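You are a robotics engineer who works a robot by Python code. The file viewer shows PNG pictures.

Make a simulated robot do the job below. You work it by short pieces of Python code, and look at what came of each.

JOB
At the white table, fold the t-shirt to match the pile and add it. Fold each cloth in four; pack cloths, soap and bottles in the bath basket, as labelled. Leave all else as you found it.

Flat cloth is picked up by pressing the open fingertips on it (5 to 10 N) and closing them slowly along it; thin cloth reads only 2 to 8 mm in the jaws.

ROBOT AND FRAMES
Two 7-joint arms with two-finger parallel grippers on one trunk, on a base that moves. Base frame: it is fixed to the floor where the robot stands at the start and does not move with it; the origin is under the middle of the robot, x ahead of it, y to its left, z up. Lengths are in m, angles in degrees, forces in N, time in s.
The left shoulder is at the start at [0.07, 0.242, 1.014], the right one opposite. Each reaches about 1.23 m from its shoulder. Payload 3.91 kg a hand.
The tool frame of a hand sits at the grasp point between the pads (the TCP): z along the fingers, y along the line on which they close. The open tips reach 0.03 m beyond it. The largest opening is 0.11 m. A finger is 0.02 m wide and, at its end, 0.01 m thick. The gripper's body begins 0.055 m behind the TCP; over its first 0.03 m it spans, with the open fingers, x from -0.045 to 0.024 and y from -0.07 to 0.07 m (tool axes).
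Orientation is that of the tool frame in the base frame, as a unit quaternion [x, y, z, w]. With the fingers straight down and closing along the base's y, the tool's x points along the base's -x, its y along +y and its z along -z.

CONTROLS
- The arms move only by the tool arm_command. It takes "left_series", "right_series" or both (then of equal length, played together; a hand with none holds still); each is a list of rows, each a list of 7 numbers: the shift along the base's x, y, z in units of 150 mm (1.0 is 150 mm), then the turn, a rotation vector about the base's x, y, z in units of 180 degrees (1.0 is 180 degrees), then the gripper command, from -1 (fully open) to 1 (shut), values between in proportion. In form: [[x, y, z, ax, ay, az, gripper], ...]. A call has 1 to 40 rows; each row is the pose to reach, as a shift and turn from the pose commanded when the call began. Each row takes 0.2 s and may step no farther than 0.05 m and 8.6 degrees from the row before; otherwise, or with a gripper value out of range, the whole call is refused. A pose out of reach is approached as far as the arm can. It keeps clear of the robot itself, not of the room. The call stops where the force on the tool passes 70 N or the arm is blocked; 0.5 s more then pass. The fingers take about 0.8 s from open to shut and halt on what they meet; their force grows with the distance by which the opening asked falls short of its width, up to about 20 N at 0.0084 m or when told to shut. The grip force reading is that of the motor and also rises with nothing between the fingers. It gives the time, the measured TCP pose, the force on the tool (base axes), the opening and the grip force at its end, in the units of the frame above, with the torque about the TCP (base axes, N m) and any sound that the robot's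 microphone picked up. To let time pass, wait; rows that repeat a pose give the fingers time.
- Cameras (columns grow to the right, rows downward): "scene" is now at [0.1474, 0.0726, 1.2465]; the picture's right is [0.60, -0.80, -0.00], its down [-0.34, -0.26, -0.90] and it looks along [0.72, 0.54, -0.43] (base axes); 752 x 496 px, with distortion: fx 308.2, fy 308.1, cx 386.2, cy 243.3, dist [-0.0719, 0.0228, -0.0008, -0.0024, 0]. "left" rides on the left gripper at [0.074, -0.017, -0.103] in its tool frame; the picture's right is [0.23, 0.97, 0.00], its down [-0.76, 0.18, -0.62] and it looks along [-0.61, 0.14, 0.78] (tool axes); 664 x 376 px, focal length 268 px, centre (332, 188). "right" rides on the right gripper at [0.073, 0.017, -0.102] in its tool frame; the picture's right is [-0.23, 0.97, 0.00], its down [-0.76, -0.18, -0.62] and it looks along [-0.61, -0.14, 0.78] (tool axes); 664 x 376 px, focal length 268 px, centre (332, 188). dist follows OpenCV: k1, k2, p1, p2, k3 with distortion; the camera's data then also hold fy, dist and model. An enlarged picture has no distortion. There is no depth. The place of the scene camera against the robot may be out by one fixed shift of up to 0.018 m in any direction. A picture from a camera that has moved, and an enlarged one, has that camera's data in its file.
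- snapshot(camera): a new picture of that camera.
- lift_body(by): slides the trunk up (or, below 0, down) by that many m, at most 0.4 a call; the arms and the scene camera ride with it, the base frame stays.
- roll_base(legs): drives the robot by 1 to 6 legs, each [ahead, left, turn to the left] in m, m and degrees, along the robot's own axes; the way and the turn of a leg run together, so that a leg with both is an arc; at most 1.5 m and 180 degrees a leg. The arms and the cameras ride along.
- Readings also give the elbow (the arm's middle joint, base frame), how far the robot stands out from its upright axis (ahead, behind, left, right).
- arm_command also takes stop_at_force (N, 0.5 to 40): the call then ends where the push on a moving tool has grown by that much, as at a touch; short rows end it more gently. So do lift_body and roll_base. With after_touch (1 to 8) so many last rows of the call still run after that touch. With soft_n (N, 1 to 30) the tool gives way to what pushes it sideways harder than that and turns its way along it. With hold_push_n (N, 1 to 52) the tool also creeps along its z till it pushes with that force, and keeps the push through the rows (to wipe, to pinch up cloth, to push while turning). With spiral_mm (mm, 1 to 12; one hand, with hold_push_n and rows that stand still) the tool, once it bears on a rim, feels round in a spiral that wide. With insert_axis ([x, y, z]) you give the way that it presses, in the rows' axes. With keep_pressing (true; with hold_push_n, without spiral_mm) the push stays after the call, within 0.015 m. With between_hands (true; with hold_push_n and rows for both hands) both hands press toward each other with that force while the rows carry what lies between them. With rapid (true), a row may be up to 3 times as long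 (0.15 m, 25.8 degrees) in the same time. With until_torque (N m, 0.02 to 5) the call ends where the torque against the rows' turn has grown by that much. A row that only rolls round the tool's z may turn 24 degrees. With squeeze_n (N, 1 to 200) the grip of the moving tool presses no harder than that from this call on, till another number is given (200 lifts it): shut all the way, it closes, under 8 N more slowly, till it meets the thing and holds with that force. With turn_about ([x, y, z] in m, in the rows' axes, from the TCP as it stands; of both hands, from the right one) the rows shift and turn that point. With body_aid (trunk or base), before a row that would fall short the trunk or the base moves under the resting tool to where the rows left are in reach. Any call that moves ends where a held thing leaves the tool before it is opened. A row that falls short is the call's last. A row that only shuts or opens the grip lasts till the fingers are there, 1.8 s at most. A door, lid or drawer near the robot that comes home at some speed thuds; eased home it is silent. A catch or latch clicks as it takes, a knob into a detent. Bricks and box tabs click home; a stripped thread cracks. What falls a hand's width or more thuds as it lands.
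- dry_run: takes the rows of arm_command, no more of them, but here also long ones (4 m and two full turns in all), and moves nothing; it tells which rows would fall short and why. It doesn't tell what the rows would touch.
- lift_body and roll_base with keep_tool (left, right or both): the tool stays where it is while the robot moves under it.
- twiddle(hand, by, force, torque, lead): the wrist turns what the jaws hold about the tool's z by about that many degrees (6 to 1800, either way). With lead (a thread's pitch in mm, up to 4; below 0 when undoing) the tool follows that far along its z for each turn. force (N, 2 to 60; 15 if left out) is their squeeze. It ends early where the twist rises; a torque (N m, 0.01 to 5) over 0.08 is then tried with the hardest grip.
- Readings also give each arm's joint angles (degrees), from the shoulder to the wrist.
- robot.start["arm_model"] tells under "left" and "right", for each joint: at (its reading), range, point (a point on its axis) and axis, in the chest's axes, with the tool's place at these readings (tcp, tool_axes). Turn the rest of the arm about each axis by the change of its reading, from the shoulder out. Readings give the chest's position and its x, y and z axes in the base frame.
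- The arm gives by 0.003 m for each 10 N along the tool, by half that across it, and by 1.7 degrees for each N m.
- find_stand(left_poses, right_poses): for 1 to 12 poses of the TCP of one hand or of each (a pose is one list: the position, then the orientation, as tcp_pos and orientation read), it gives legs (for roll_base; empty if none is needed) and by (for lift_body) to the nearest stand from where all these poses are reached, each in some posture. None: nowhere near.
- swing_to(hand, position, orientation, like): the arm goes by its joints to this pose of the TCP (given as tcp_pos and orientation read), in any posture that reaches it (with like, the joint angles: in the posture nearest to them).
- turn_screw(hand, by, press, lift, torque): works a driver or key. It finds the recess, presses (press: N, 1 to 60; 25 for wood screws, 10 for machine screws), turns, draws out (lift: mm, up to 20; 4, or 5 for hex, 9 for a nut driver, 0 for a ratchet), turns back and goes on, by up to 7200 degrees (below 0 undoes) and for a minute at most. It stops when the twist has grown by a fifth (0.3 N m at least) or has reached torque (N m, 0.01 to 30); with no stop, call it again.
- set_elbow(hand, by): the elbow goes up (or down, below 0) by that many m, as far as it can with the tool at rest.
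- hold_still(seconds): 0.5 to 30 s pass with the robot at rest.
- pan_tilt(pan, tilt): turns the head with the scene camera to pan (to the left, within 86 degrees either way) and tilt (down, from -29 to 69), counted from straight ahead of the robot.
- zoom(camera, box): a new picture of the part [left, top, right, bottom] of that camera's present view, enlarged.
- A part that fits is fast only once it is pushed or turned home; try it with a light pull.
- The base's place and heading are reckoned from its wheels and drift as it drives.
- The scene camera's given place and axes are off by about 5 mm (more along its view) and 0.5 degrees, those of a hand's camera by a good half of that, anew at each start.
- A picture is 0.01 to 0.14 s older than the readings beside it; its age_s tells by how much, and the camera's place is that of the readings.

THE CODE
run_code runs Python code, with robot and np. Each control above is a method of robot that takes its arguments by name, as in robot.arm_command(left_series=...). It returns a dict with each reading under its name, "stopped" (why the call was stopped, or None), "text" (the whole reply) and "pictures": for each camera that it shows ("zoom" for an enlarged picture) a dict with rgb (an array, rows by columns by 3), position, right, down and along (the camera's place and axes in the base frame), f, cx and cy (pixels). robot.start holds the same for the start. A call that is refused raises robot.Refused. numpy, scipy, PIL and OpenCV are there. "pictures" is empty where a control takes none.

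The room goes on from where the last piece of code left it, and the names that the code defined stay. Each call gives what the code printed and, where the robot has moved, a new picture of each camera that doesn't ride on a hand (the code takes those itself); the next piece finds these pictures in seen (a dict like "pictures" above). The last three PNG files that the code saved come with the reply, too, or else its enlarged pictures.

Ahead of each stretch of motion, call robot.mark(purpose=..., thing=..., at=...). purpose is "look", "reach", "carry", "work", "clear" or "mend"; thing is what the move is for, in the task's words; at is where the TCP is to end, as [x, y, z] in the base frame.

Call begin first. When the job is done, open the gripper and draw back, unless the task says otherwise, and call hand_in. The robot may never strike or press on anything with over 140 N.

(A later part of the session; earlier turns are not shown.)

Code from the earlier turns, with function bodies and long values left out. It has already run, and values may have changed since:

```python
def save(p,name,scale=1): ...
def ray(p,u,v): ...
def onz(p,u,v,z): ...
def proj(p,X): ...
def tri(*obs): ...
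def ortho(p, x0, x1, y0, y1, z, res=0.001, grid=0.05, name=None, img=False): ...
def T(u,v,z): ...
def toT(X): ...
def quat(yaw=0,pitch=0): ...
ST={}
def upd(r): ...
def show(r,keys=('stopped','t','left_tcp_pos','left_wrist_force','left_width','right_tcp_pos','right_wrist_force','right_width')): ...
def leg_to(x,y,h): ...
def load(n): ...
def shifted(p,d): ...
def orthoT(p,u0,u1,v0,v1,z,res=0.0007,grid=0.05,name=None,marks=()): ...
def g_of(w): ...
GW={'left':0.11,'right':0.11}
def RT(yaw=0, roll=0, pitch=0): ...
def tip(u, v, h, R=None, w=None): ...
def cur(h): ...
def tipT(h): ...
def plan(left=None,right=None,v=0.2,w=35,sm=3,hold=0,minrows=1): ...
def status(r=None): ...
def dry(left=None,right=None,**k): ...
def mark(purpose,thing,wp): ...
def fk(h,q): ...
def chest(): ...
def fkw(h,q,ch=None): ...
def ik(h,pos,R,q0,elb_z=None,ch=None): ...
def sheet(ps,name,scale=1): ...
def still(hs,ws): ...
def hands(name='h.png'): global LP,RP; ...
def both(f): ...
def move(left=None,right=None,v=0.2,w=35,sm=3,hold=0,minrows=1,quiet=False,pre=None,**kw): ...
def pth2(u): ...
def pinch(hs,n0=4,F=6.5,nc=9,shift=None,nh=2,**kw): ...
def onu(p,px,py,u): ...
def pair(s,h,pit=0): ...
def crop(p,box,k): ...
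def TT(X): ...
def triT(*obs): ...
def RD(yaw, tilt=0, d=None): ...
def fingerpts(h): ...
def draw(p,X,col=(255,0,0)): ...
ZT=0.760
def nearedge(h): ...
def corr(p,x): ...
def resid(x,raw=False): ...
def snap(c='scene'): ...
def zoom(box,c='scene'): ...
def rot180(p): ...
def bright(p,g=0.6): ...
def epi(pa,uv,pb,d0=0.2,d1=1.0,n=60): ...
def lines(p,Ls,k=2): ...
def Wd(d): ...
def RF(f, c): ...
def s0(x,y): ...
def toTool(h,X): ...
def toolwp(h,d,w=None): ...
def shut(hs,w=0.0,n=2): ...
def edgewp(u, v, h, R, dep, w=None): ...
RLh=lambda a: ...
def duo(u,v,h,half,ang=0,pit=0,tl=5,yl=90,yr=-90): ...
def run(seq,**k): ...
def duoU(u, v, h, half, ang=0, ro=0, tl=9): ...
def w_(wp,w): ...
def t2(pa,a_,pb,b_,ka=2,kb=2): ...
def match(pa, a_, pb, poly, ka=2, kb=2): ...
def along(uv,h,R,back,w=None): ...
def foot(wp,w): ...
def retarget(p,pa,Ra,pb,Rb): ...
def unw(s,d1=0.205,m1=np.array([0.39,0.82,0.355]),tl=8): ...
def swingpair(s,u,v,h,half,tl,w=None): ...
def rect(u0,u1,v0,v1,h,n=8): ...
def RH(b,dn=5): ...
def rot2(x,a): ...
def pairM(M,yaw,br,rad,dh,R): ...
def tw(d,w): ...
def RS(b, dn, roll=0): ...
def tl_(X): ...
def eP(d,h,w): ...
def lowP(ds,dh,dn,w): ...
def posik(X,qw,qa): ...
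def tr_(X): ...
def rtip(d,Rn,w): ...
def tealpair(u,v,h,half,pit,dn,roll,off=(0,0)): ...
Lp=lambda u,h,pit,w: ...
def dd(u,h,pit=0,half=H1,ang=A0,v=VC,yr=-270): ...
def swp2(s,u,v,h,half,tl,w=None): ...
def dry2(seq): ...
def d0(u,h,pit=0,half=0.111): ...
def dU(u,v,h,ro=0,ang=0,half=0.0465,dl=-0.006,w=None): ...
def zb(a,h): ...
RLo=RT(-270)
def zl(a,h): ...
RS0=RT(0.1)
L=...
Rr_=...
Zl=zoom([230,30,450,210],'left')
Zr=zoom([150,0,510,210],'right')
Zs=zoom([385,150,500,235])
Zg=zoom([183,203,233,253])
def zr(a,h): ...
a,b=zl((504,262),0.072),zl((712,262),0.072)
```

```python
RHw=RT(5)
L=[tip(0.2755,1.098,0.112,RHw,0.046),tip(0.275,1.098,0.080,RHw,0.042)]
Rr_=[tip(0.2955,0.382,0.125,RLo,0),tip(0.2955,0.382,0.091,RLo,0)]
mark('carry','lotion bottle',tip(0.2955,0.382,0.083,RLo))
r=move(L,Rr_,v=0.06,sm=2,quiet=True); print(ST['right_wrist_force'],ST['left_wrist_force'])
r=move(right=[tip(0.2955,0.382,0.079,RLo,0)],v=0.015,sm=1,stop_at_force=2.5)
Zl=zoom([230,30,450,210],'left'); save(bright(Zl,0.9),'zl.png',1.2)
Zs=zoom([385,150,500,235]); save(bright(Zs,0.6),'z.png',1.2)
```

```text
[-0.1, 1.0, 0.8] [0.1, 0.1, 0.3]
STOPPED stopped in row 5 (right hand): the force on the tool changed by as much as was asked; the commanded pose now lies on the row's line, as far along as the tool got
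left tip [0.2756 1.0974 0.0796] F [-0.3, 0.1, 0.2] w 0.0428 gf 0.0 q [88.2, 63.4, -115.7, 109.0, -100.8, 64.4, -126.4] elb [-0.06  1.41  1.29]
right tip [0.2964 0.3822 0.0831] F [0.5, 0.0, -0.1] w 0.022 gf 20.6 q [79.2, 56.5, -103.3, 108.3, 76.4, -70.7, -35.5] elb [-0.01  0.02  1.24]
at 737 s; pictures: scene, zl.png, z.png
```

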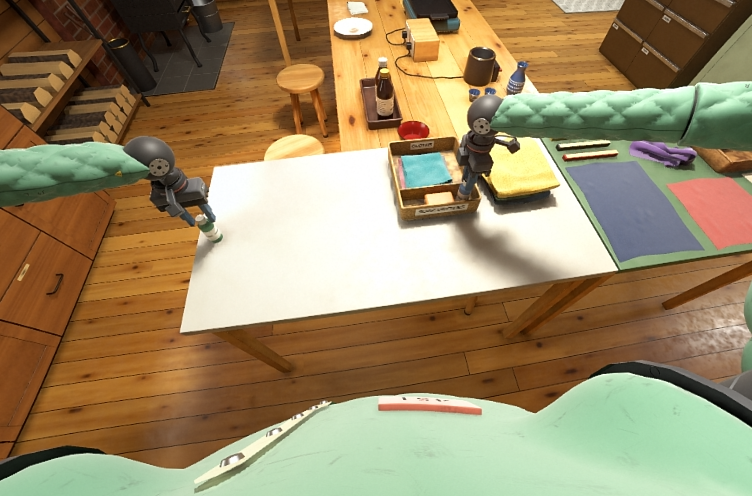

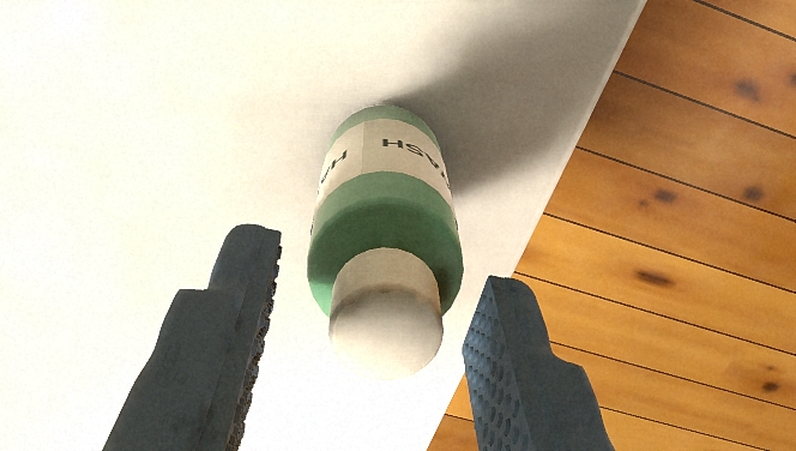

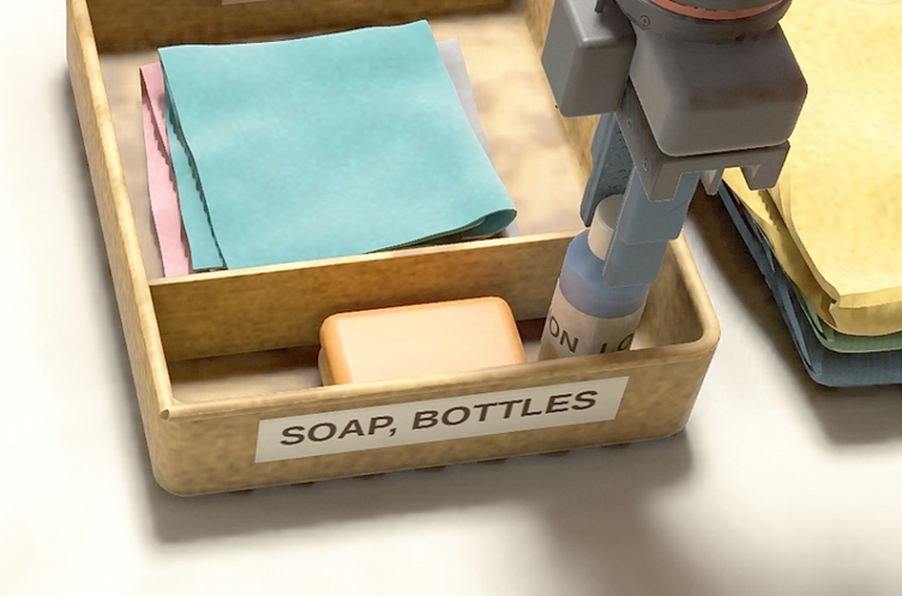

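```python
mark('reach','hair wash bottle',cur('left')[0])
r=upd(robot.arm_command(left_series=[[0,0,0,0,0,0,1.0]],right_series=[[0,0,0,0,0,0,g_of(0.042)]])); GW['left']=0;GW['right']=0.042; status(r)
assert 0.018<ST['left_width']<0.026 and ST['left_finger_force']>10
L=[tip(0.2756,1.0974,0.115,RHw,0),tip(0.278,1.04,0.16,RHw,0),tip(0.29,0.68,0.168,RT(3),0),tip(0.2945,0.545,0.164,RT(2),0),tip(0.2945,0.53,0.15,RT(2),0)]
Rr_=[tip(0.2964,0.3822,0.125,RLo,0.045),tip(0.28,0.37,0.17,RLo,0.05),tip(0.14,0.29,0.22,RLo,0.06),tip(0.07,0.26,0.235,RLo,0.06),tip(0.06,0.255,0.237,RLo,0.06)]
dry(L,Rr_,v=[0.07,0.13,0.2,0.16,0.07])
mark('carry','hair wash bottle',tip(0.2945,0.53,0.085,RT(2)))
r=move(L,Rr_,v=[0.07,0.13,0.2,0.16,0.07])
Zl=zoom([150,0,510,210],'left'); save(bright(Zl,0.7),'zl.png',2)
Zs=zoom([380,140,500,230]); save(bright(Zs,0.6),'z.png',1.5)
```

```text
left tip [0.2754 1.0972 0.0802] F [0.0, 0.6, 1.8] w 0.022 gf 20.2 q [88.2, 63.4, -115.6, 108.9, -100.6, 64.4, -126.6] elb [-0.06  1.41  1.29]
right tip [0.2961 0.3819 0.0828] F [0.1, -0.3, -0.2] w 0.0418 gf 0.1 q [79.1, 56.6, -103.3, 108.3, 76.0, -70.6, -35.4] elb [-0.01  0.02  1.24]
23 rows: every row is in reach
left tip [0.2947 0.531  0.1499] F [0.1, 0.3, -0.8] w 0.022 gf 20.3 q [87.1, 11.5, -105.5, 94.9, -94.8, 74.2, -93.0] elb [0.2  1.01 1.27]
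right tip [0.0602 0.2554 0.2372] F [-0.1, -0.2, 0.1] w 0.0598 gf 0.1 q [84.8, 90.2, -97.7, 138.6, 79.7, -81.3, -41.1] elb [-0.3  -0.09  1.3 ]
at 744 s; pictures: scene, zl.png, z.png
```

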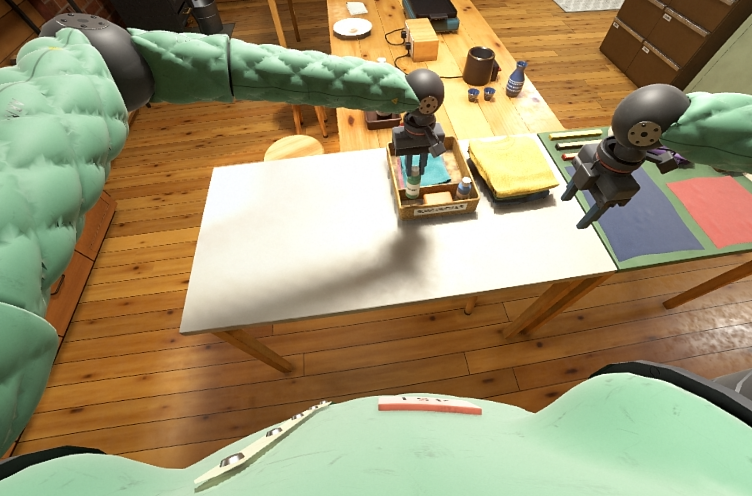

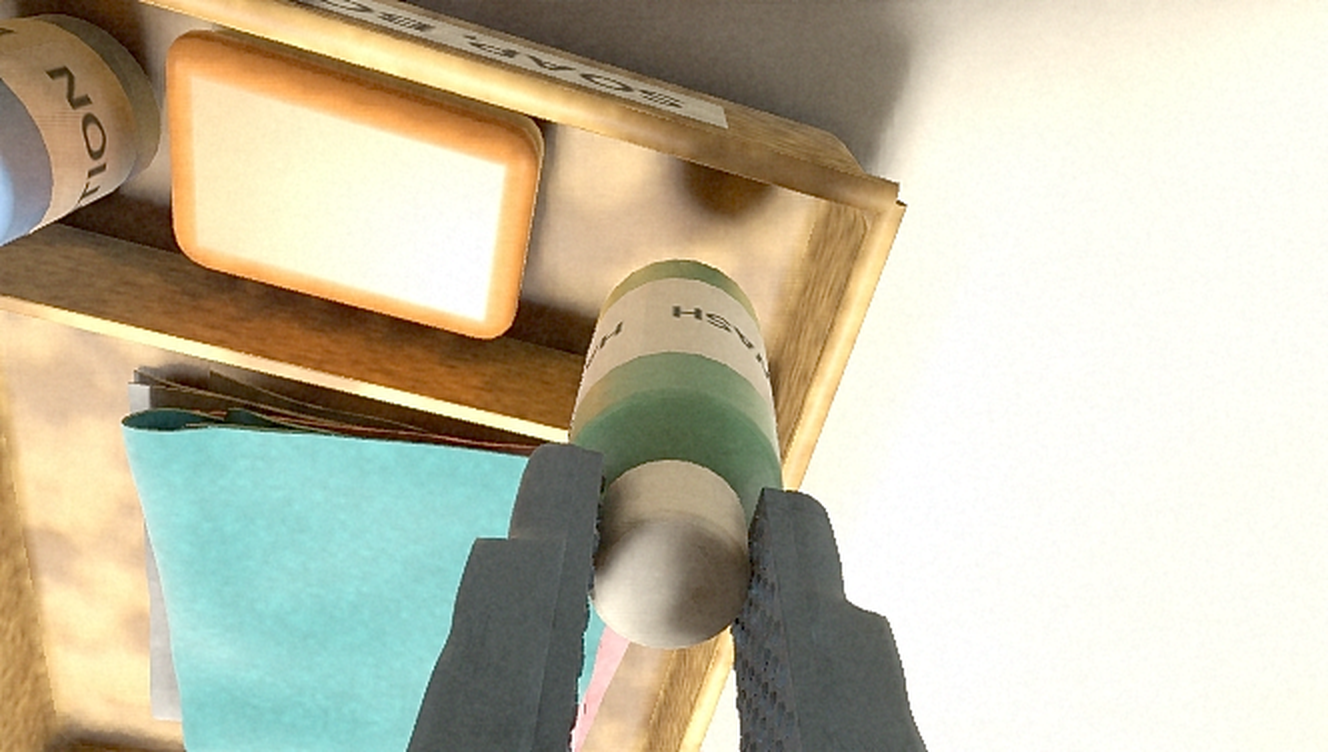

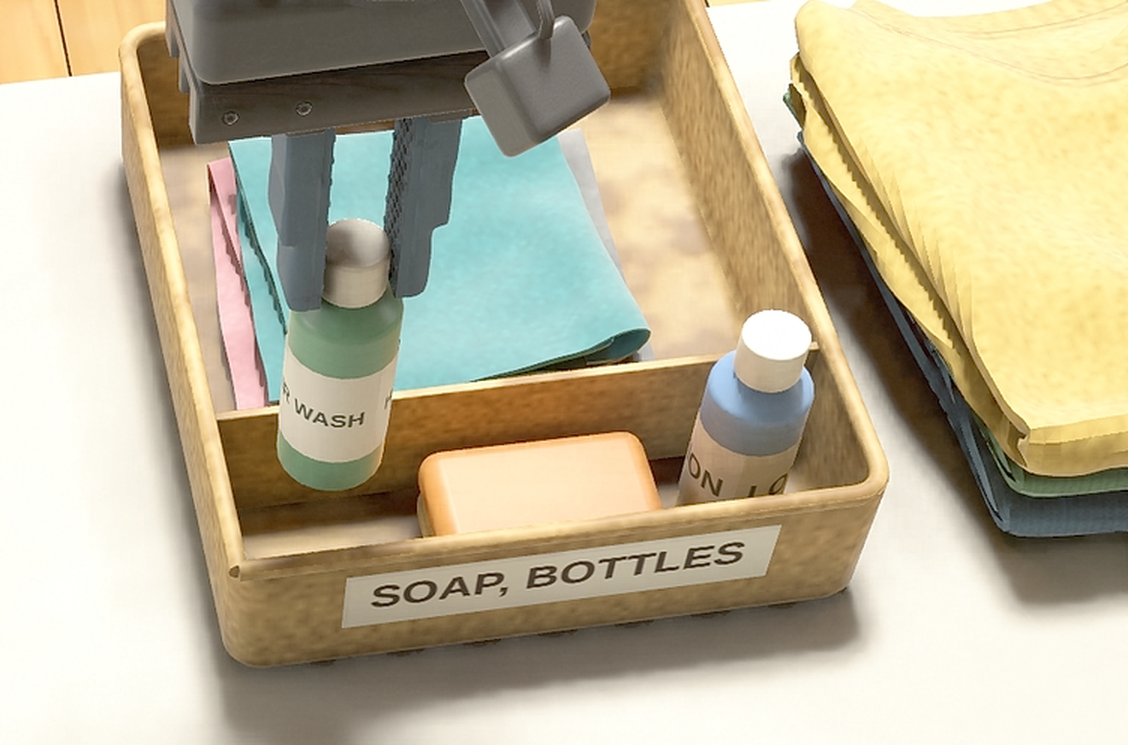

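```python
print('foot rim',zl((678,260),0.1499-0.080+0.002),'soap end',zl((530,230),0.03),'wall foot',zl((795,290),0.005))
R2=RT(2)
r=move(left=[tip(0.2945,0.5305,0.093,R2,0)],v=0.06,sm=2,quiet=True); print(ST['left_wrist_force'])
r=move(left=[tip(0.2945,0.5305,0.081,R2,0)],v=0.015,sm=1,stop_at_force=2.5)
```

```text
foot rim [0.2775 0.527  0.0719] soap end [0.2913 0.4935 0.03  ] wall foot [0.2941 0.5661 0.005 ]
[0.2, 0.1, -0.6]
STOPPED stopped in row 4 (left hand): the force on the tool changed by as much as was asked; the commanded pose now lies on the row's line, as far along as the tool got
left tip [0.2944 0.5307 0.0851] F [0.3, 0.1, -0.8] w 0.022 gf 20.1 q [83.1, 10.6, -107.6, 92.0, -98.0, 71.1, -93.7] elb [0.2  1.   1.24]
right tip [0.0605 0.2552 0.2369] F [0.5, -0.1, -0.1] w 0.0598 gf 0.0 q [84.8, 90.1, -97.7, 138.6, 79.7, -81.3, -41.1] elb [-0.3  -0.09  1.3 ]
at 747 s; pictures: scene
```

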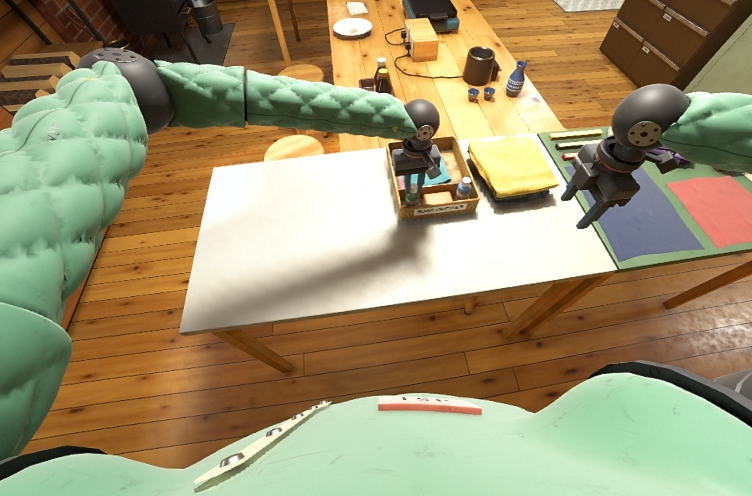

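```python
L=[tip(0.2944,0.5307,0.125,R2,0.048),tip(0.29,0.545,0.19,R2,0.06)]
mark('clear','hair wash bottle',L[-1])
r=move(left=L,v=[0.07,0.12],sm=2,pre=0.044)
LP=snap('left'); Zl=zoom([100,20,460,240],'left'); save(bright(Zl,0.8),'zl.png',2)
Zs=zoom([375,120,575,230]); save(Zs,'z.png',2)
```

```text
left tip [0.2898 0.5451 0.1901] F [-0.1, 0.2, 0.1] w 0.0608 gf 0.0 q [89.1, 13.7, -103.5, 98.2, -93.4, 76.3, -93.1] elb [0.2  1.03 1.3 ]
right tip [0.0601 0.2553 0.2372] F [0.5, 0.0, 0.1] w 0.0598 gf 0.1 q [84.8, 90.2, -97.7, 138.6, 79.7, -81.3, -41.1] elb [-0.3  -0.09  1.3 ]
at 750 s; pictures: scene, zl.png, z.png
```

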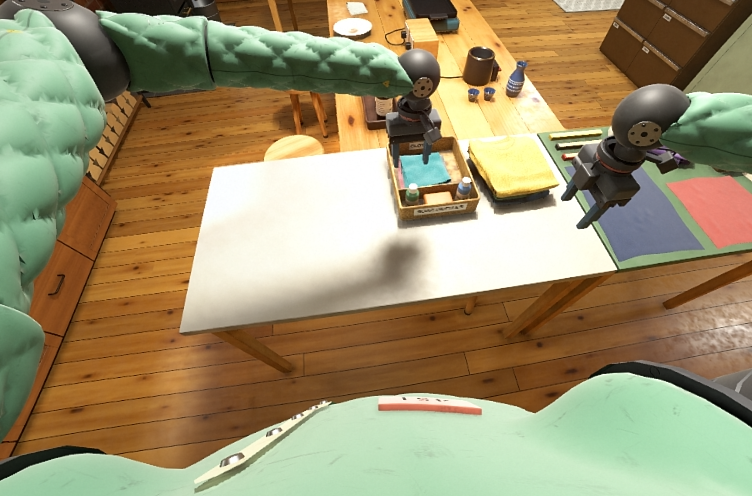

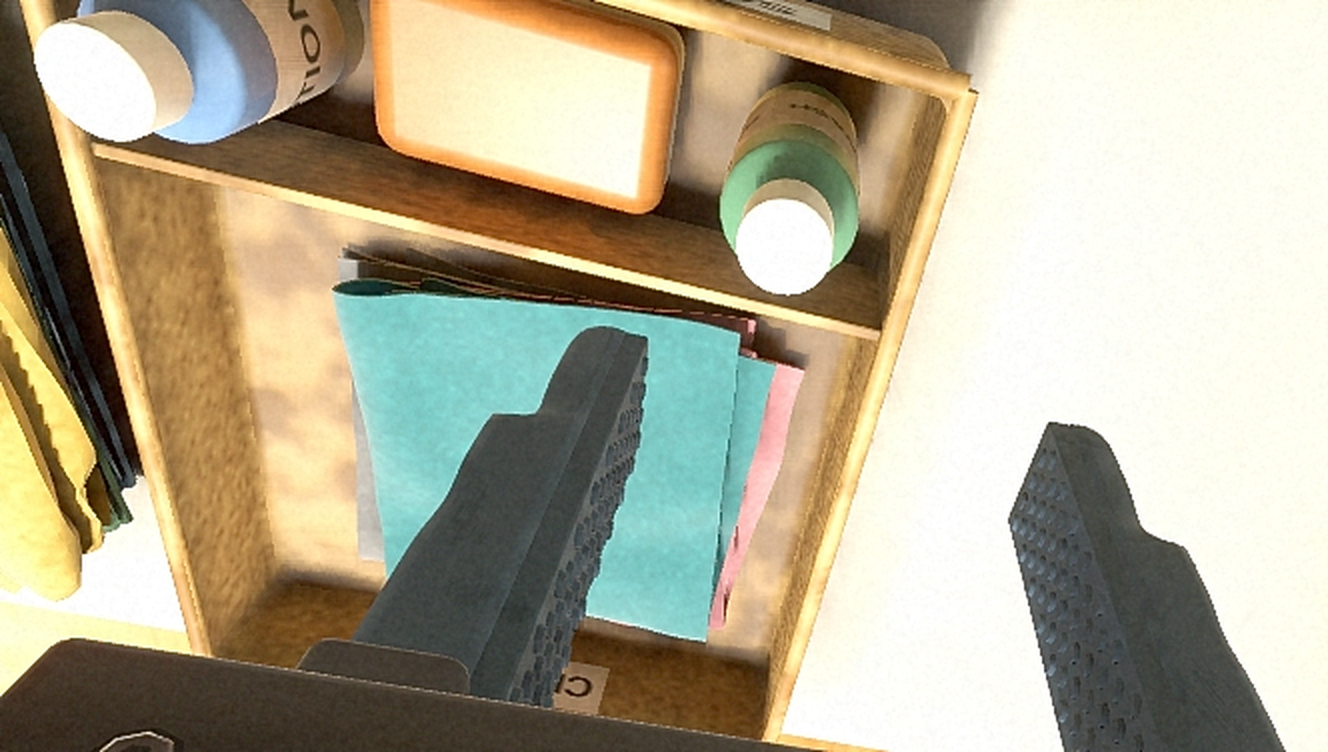

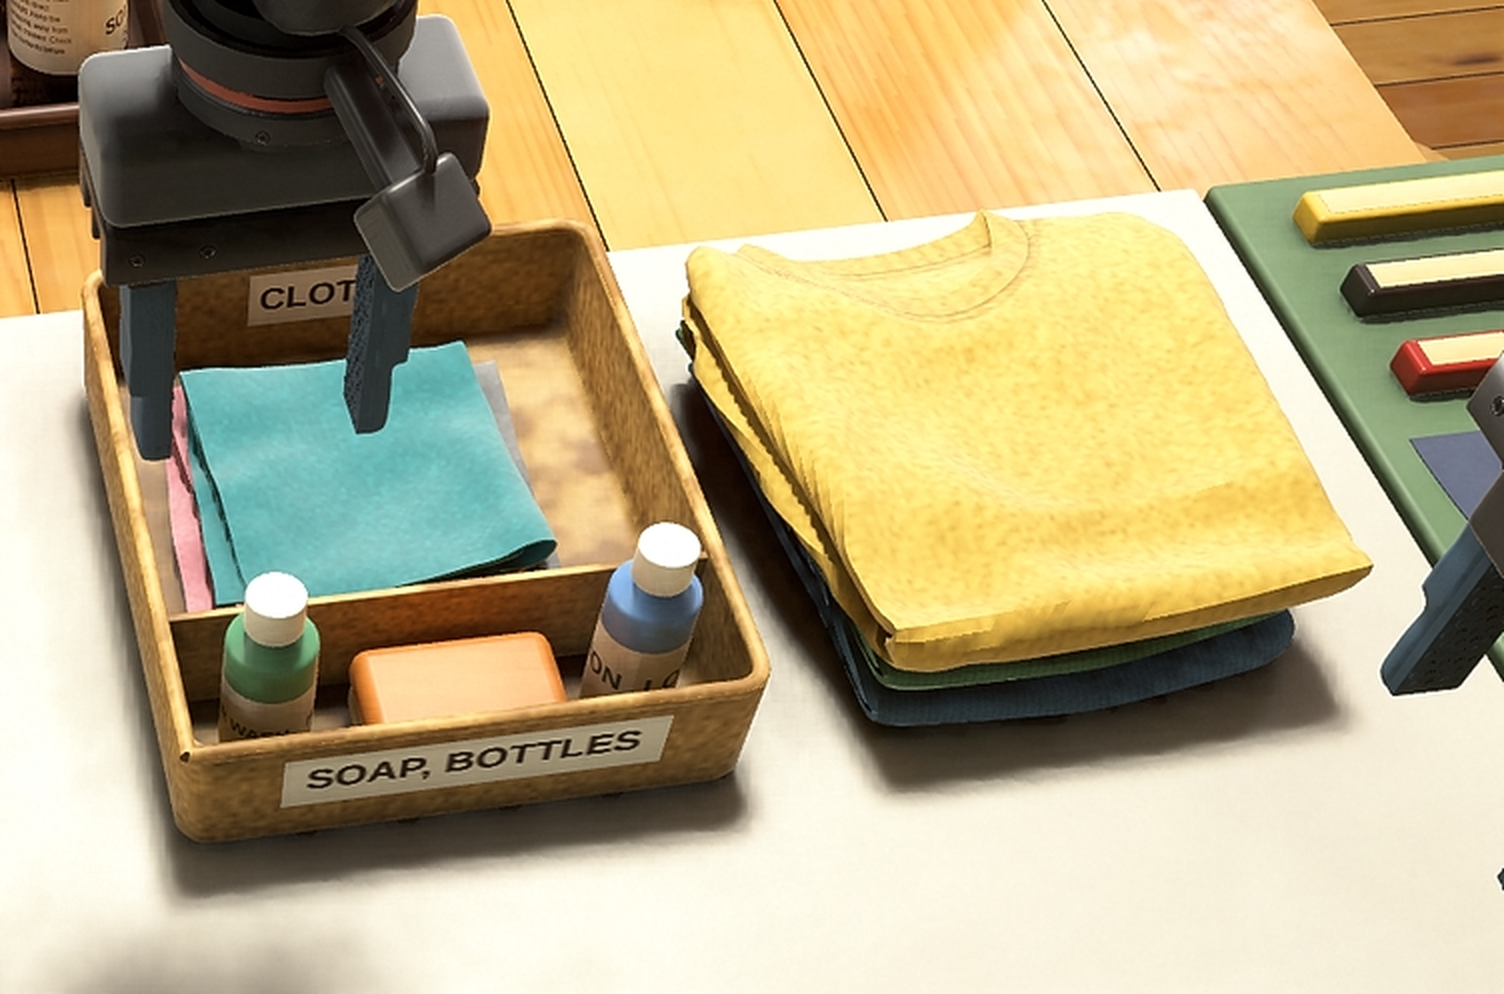

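```python
print('far +V',t2(Zs,(180,372),Zl,(707,640),2,2))
print('near -V',t2(Zs,(556,547),Zl,(333,289),2,2))
print('far -V',TT(onz(Zs,462/2,341/2,ZT+0.029)),'near +V',zl((740,333),0.033),zl((775,364),0.028))
L=[tip(0.22,0.70,0.225,RT(2),0.07),tip(0.07,0.92,0.24,RT(0),0.07)]
dry(L,None,v=0.2)
mark('clear','bath basket',L[-1])
r=move(left=L,v=0.2)
Zs=zoom([170,115,640,345]); save(Zs,'z.png',2)
Zb=zoom([378,128,492,228]); save(Zb,'zb.png',1.5)
```

```text
far +V (array([0.4862, 0.537 , 0.0364]), [0.0002, 0.0002])
near -V (array([0.3712, 0.3936, 0.0254]), [0.0022, 0.0022])
far -V [0.4939 0.4081 0.029 ] near +V [0.3493 0.5248 0.033 ] [0.3596 0.5387 0.028 ]
14 rows: every row is in reach
left tip [0.0706 0.9199 0.2401] F [-0.3, -0.4, 0.0] w 0.068 gf 0.0 q [96.6, 61.7, -111.2, 142.7, -101.0, 78.3, -97.9] elb [-0.04  1.4   1.33]
right tip [0.0604 0.2553 0.237 ] F [0.3, -0.2, 0.2] w 0.0598 gf 0.0 q [84.6, 90.2, -97.9, 138.0, 79.8, -80.9, -41.8] elb [-0.3  -0.09  1.3 ]
at 753 s; pictures: scene, z.png, zb.png
```

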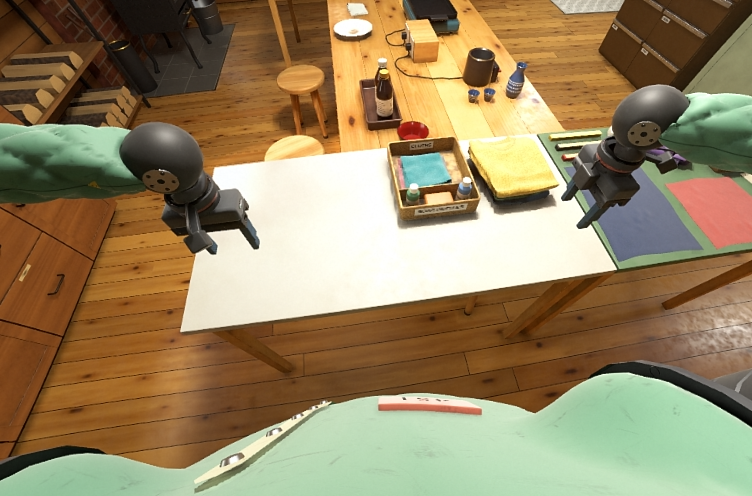

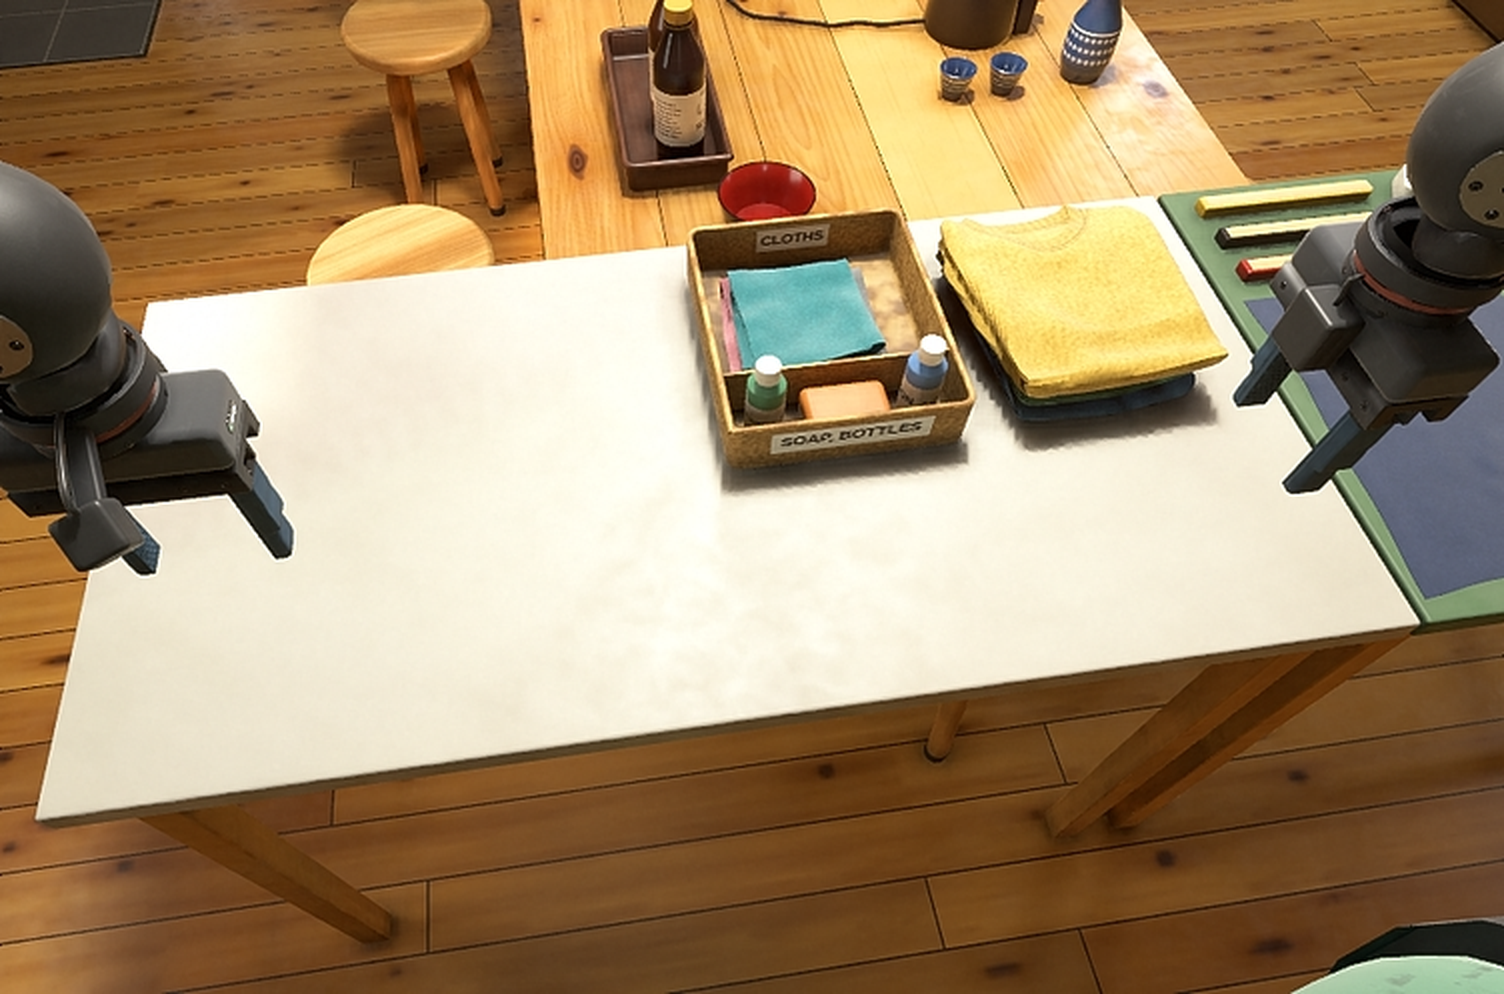

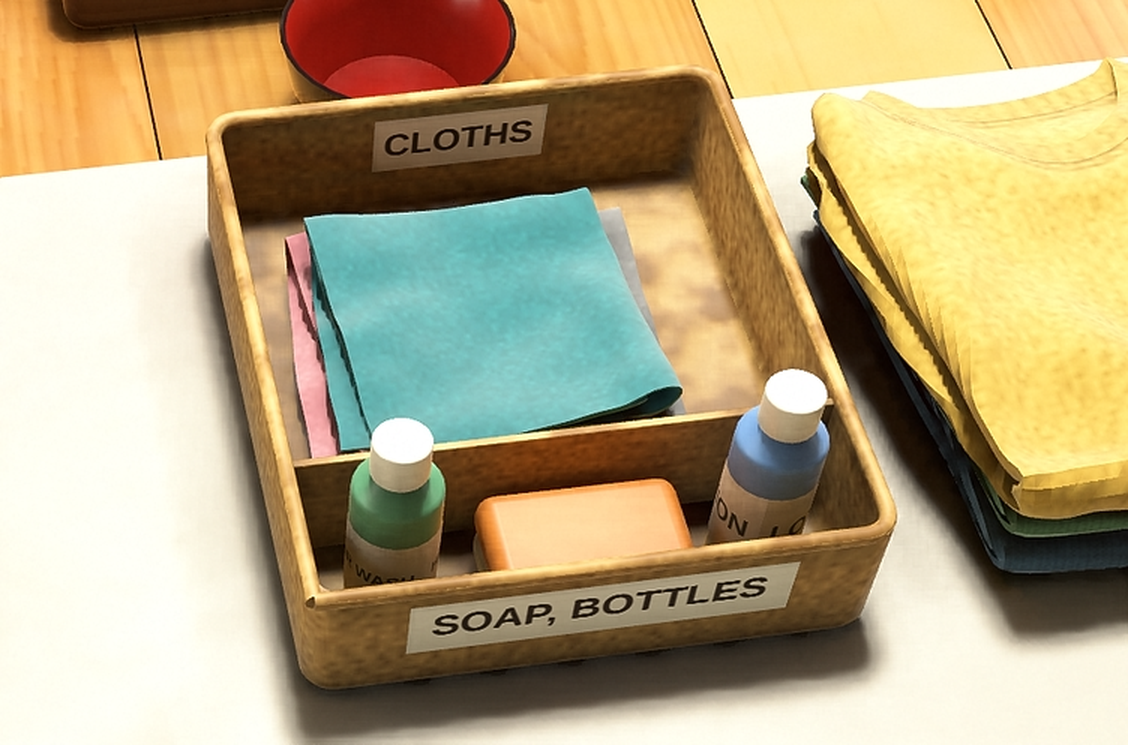

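Request:
hand_in()

```text
Handed in.
```

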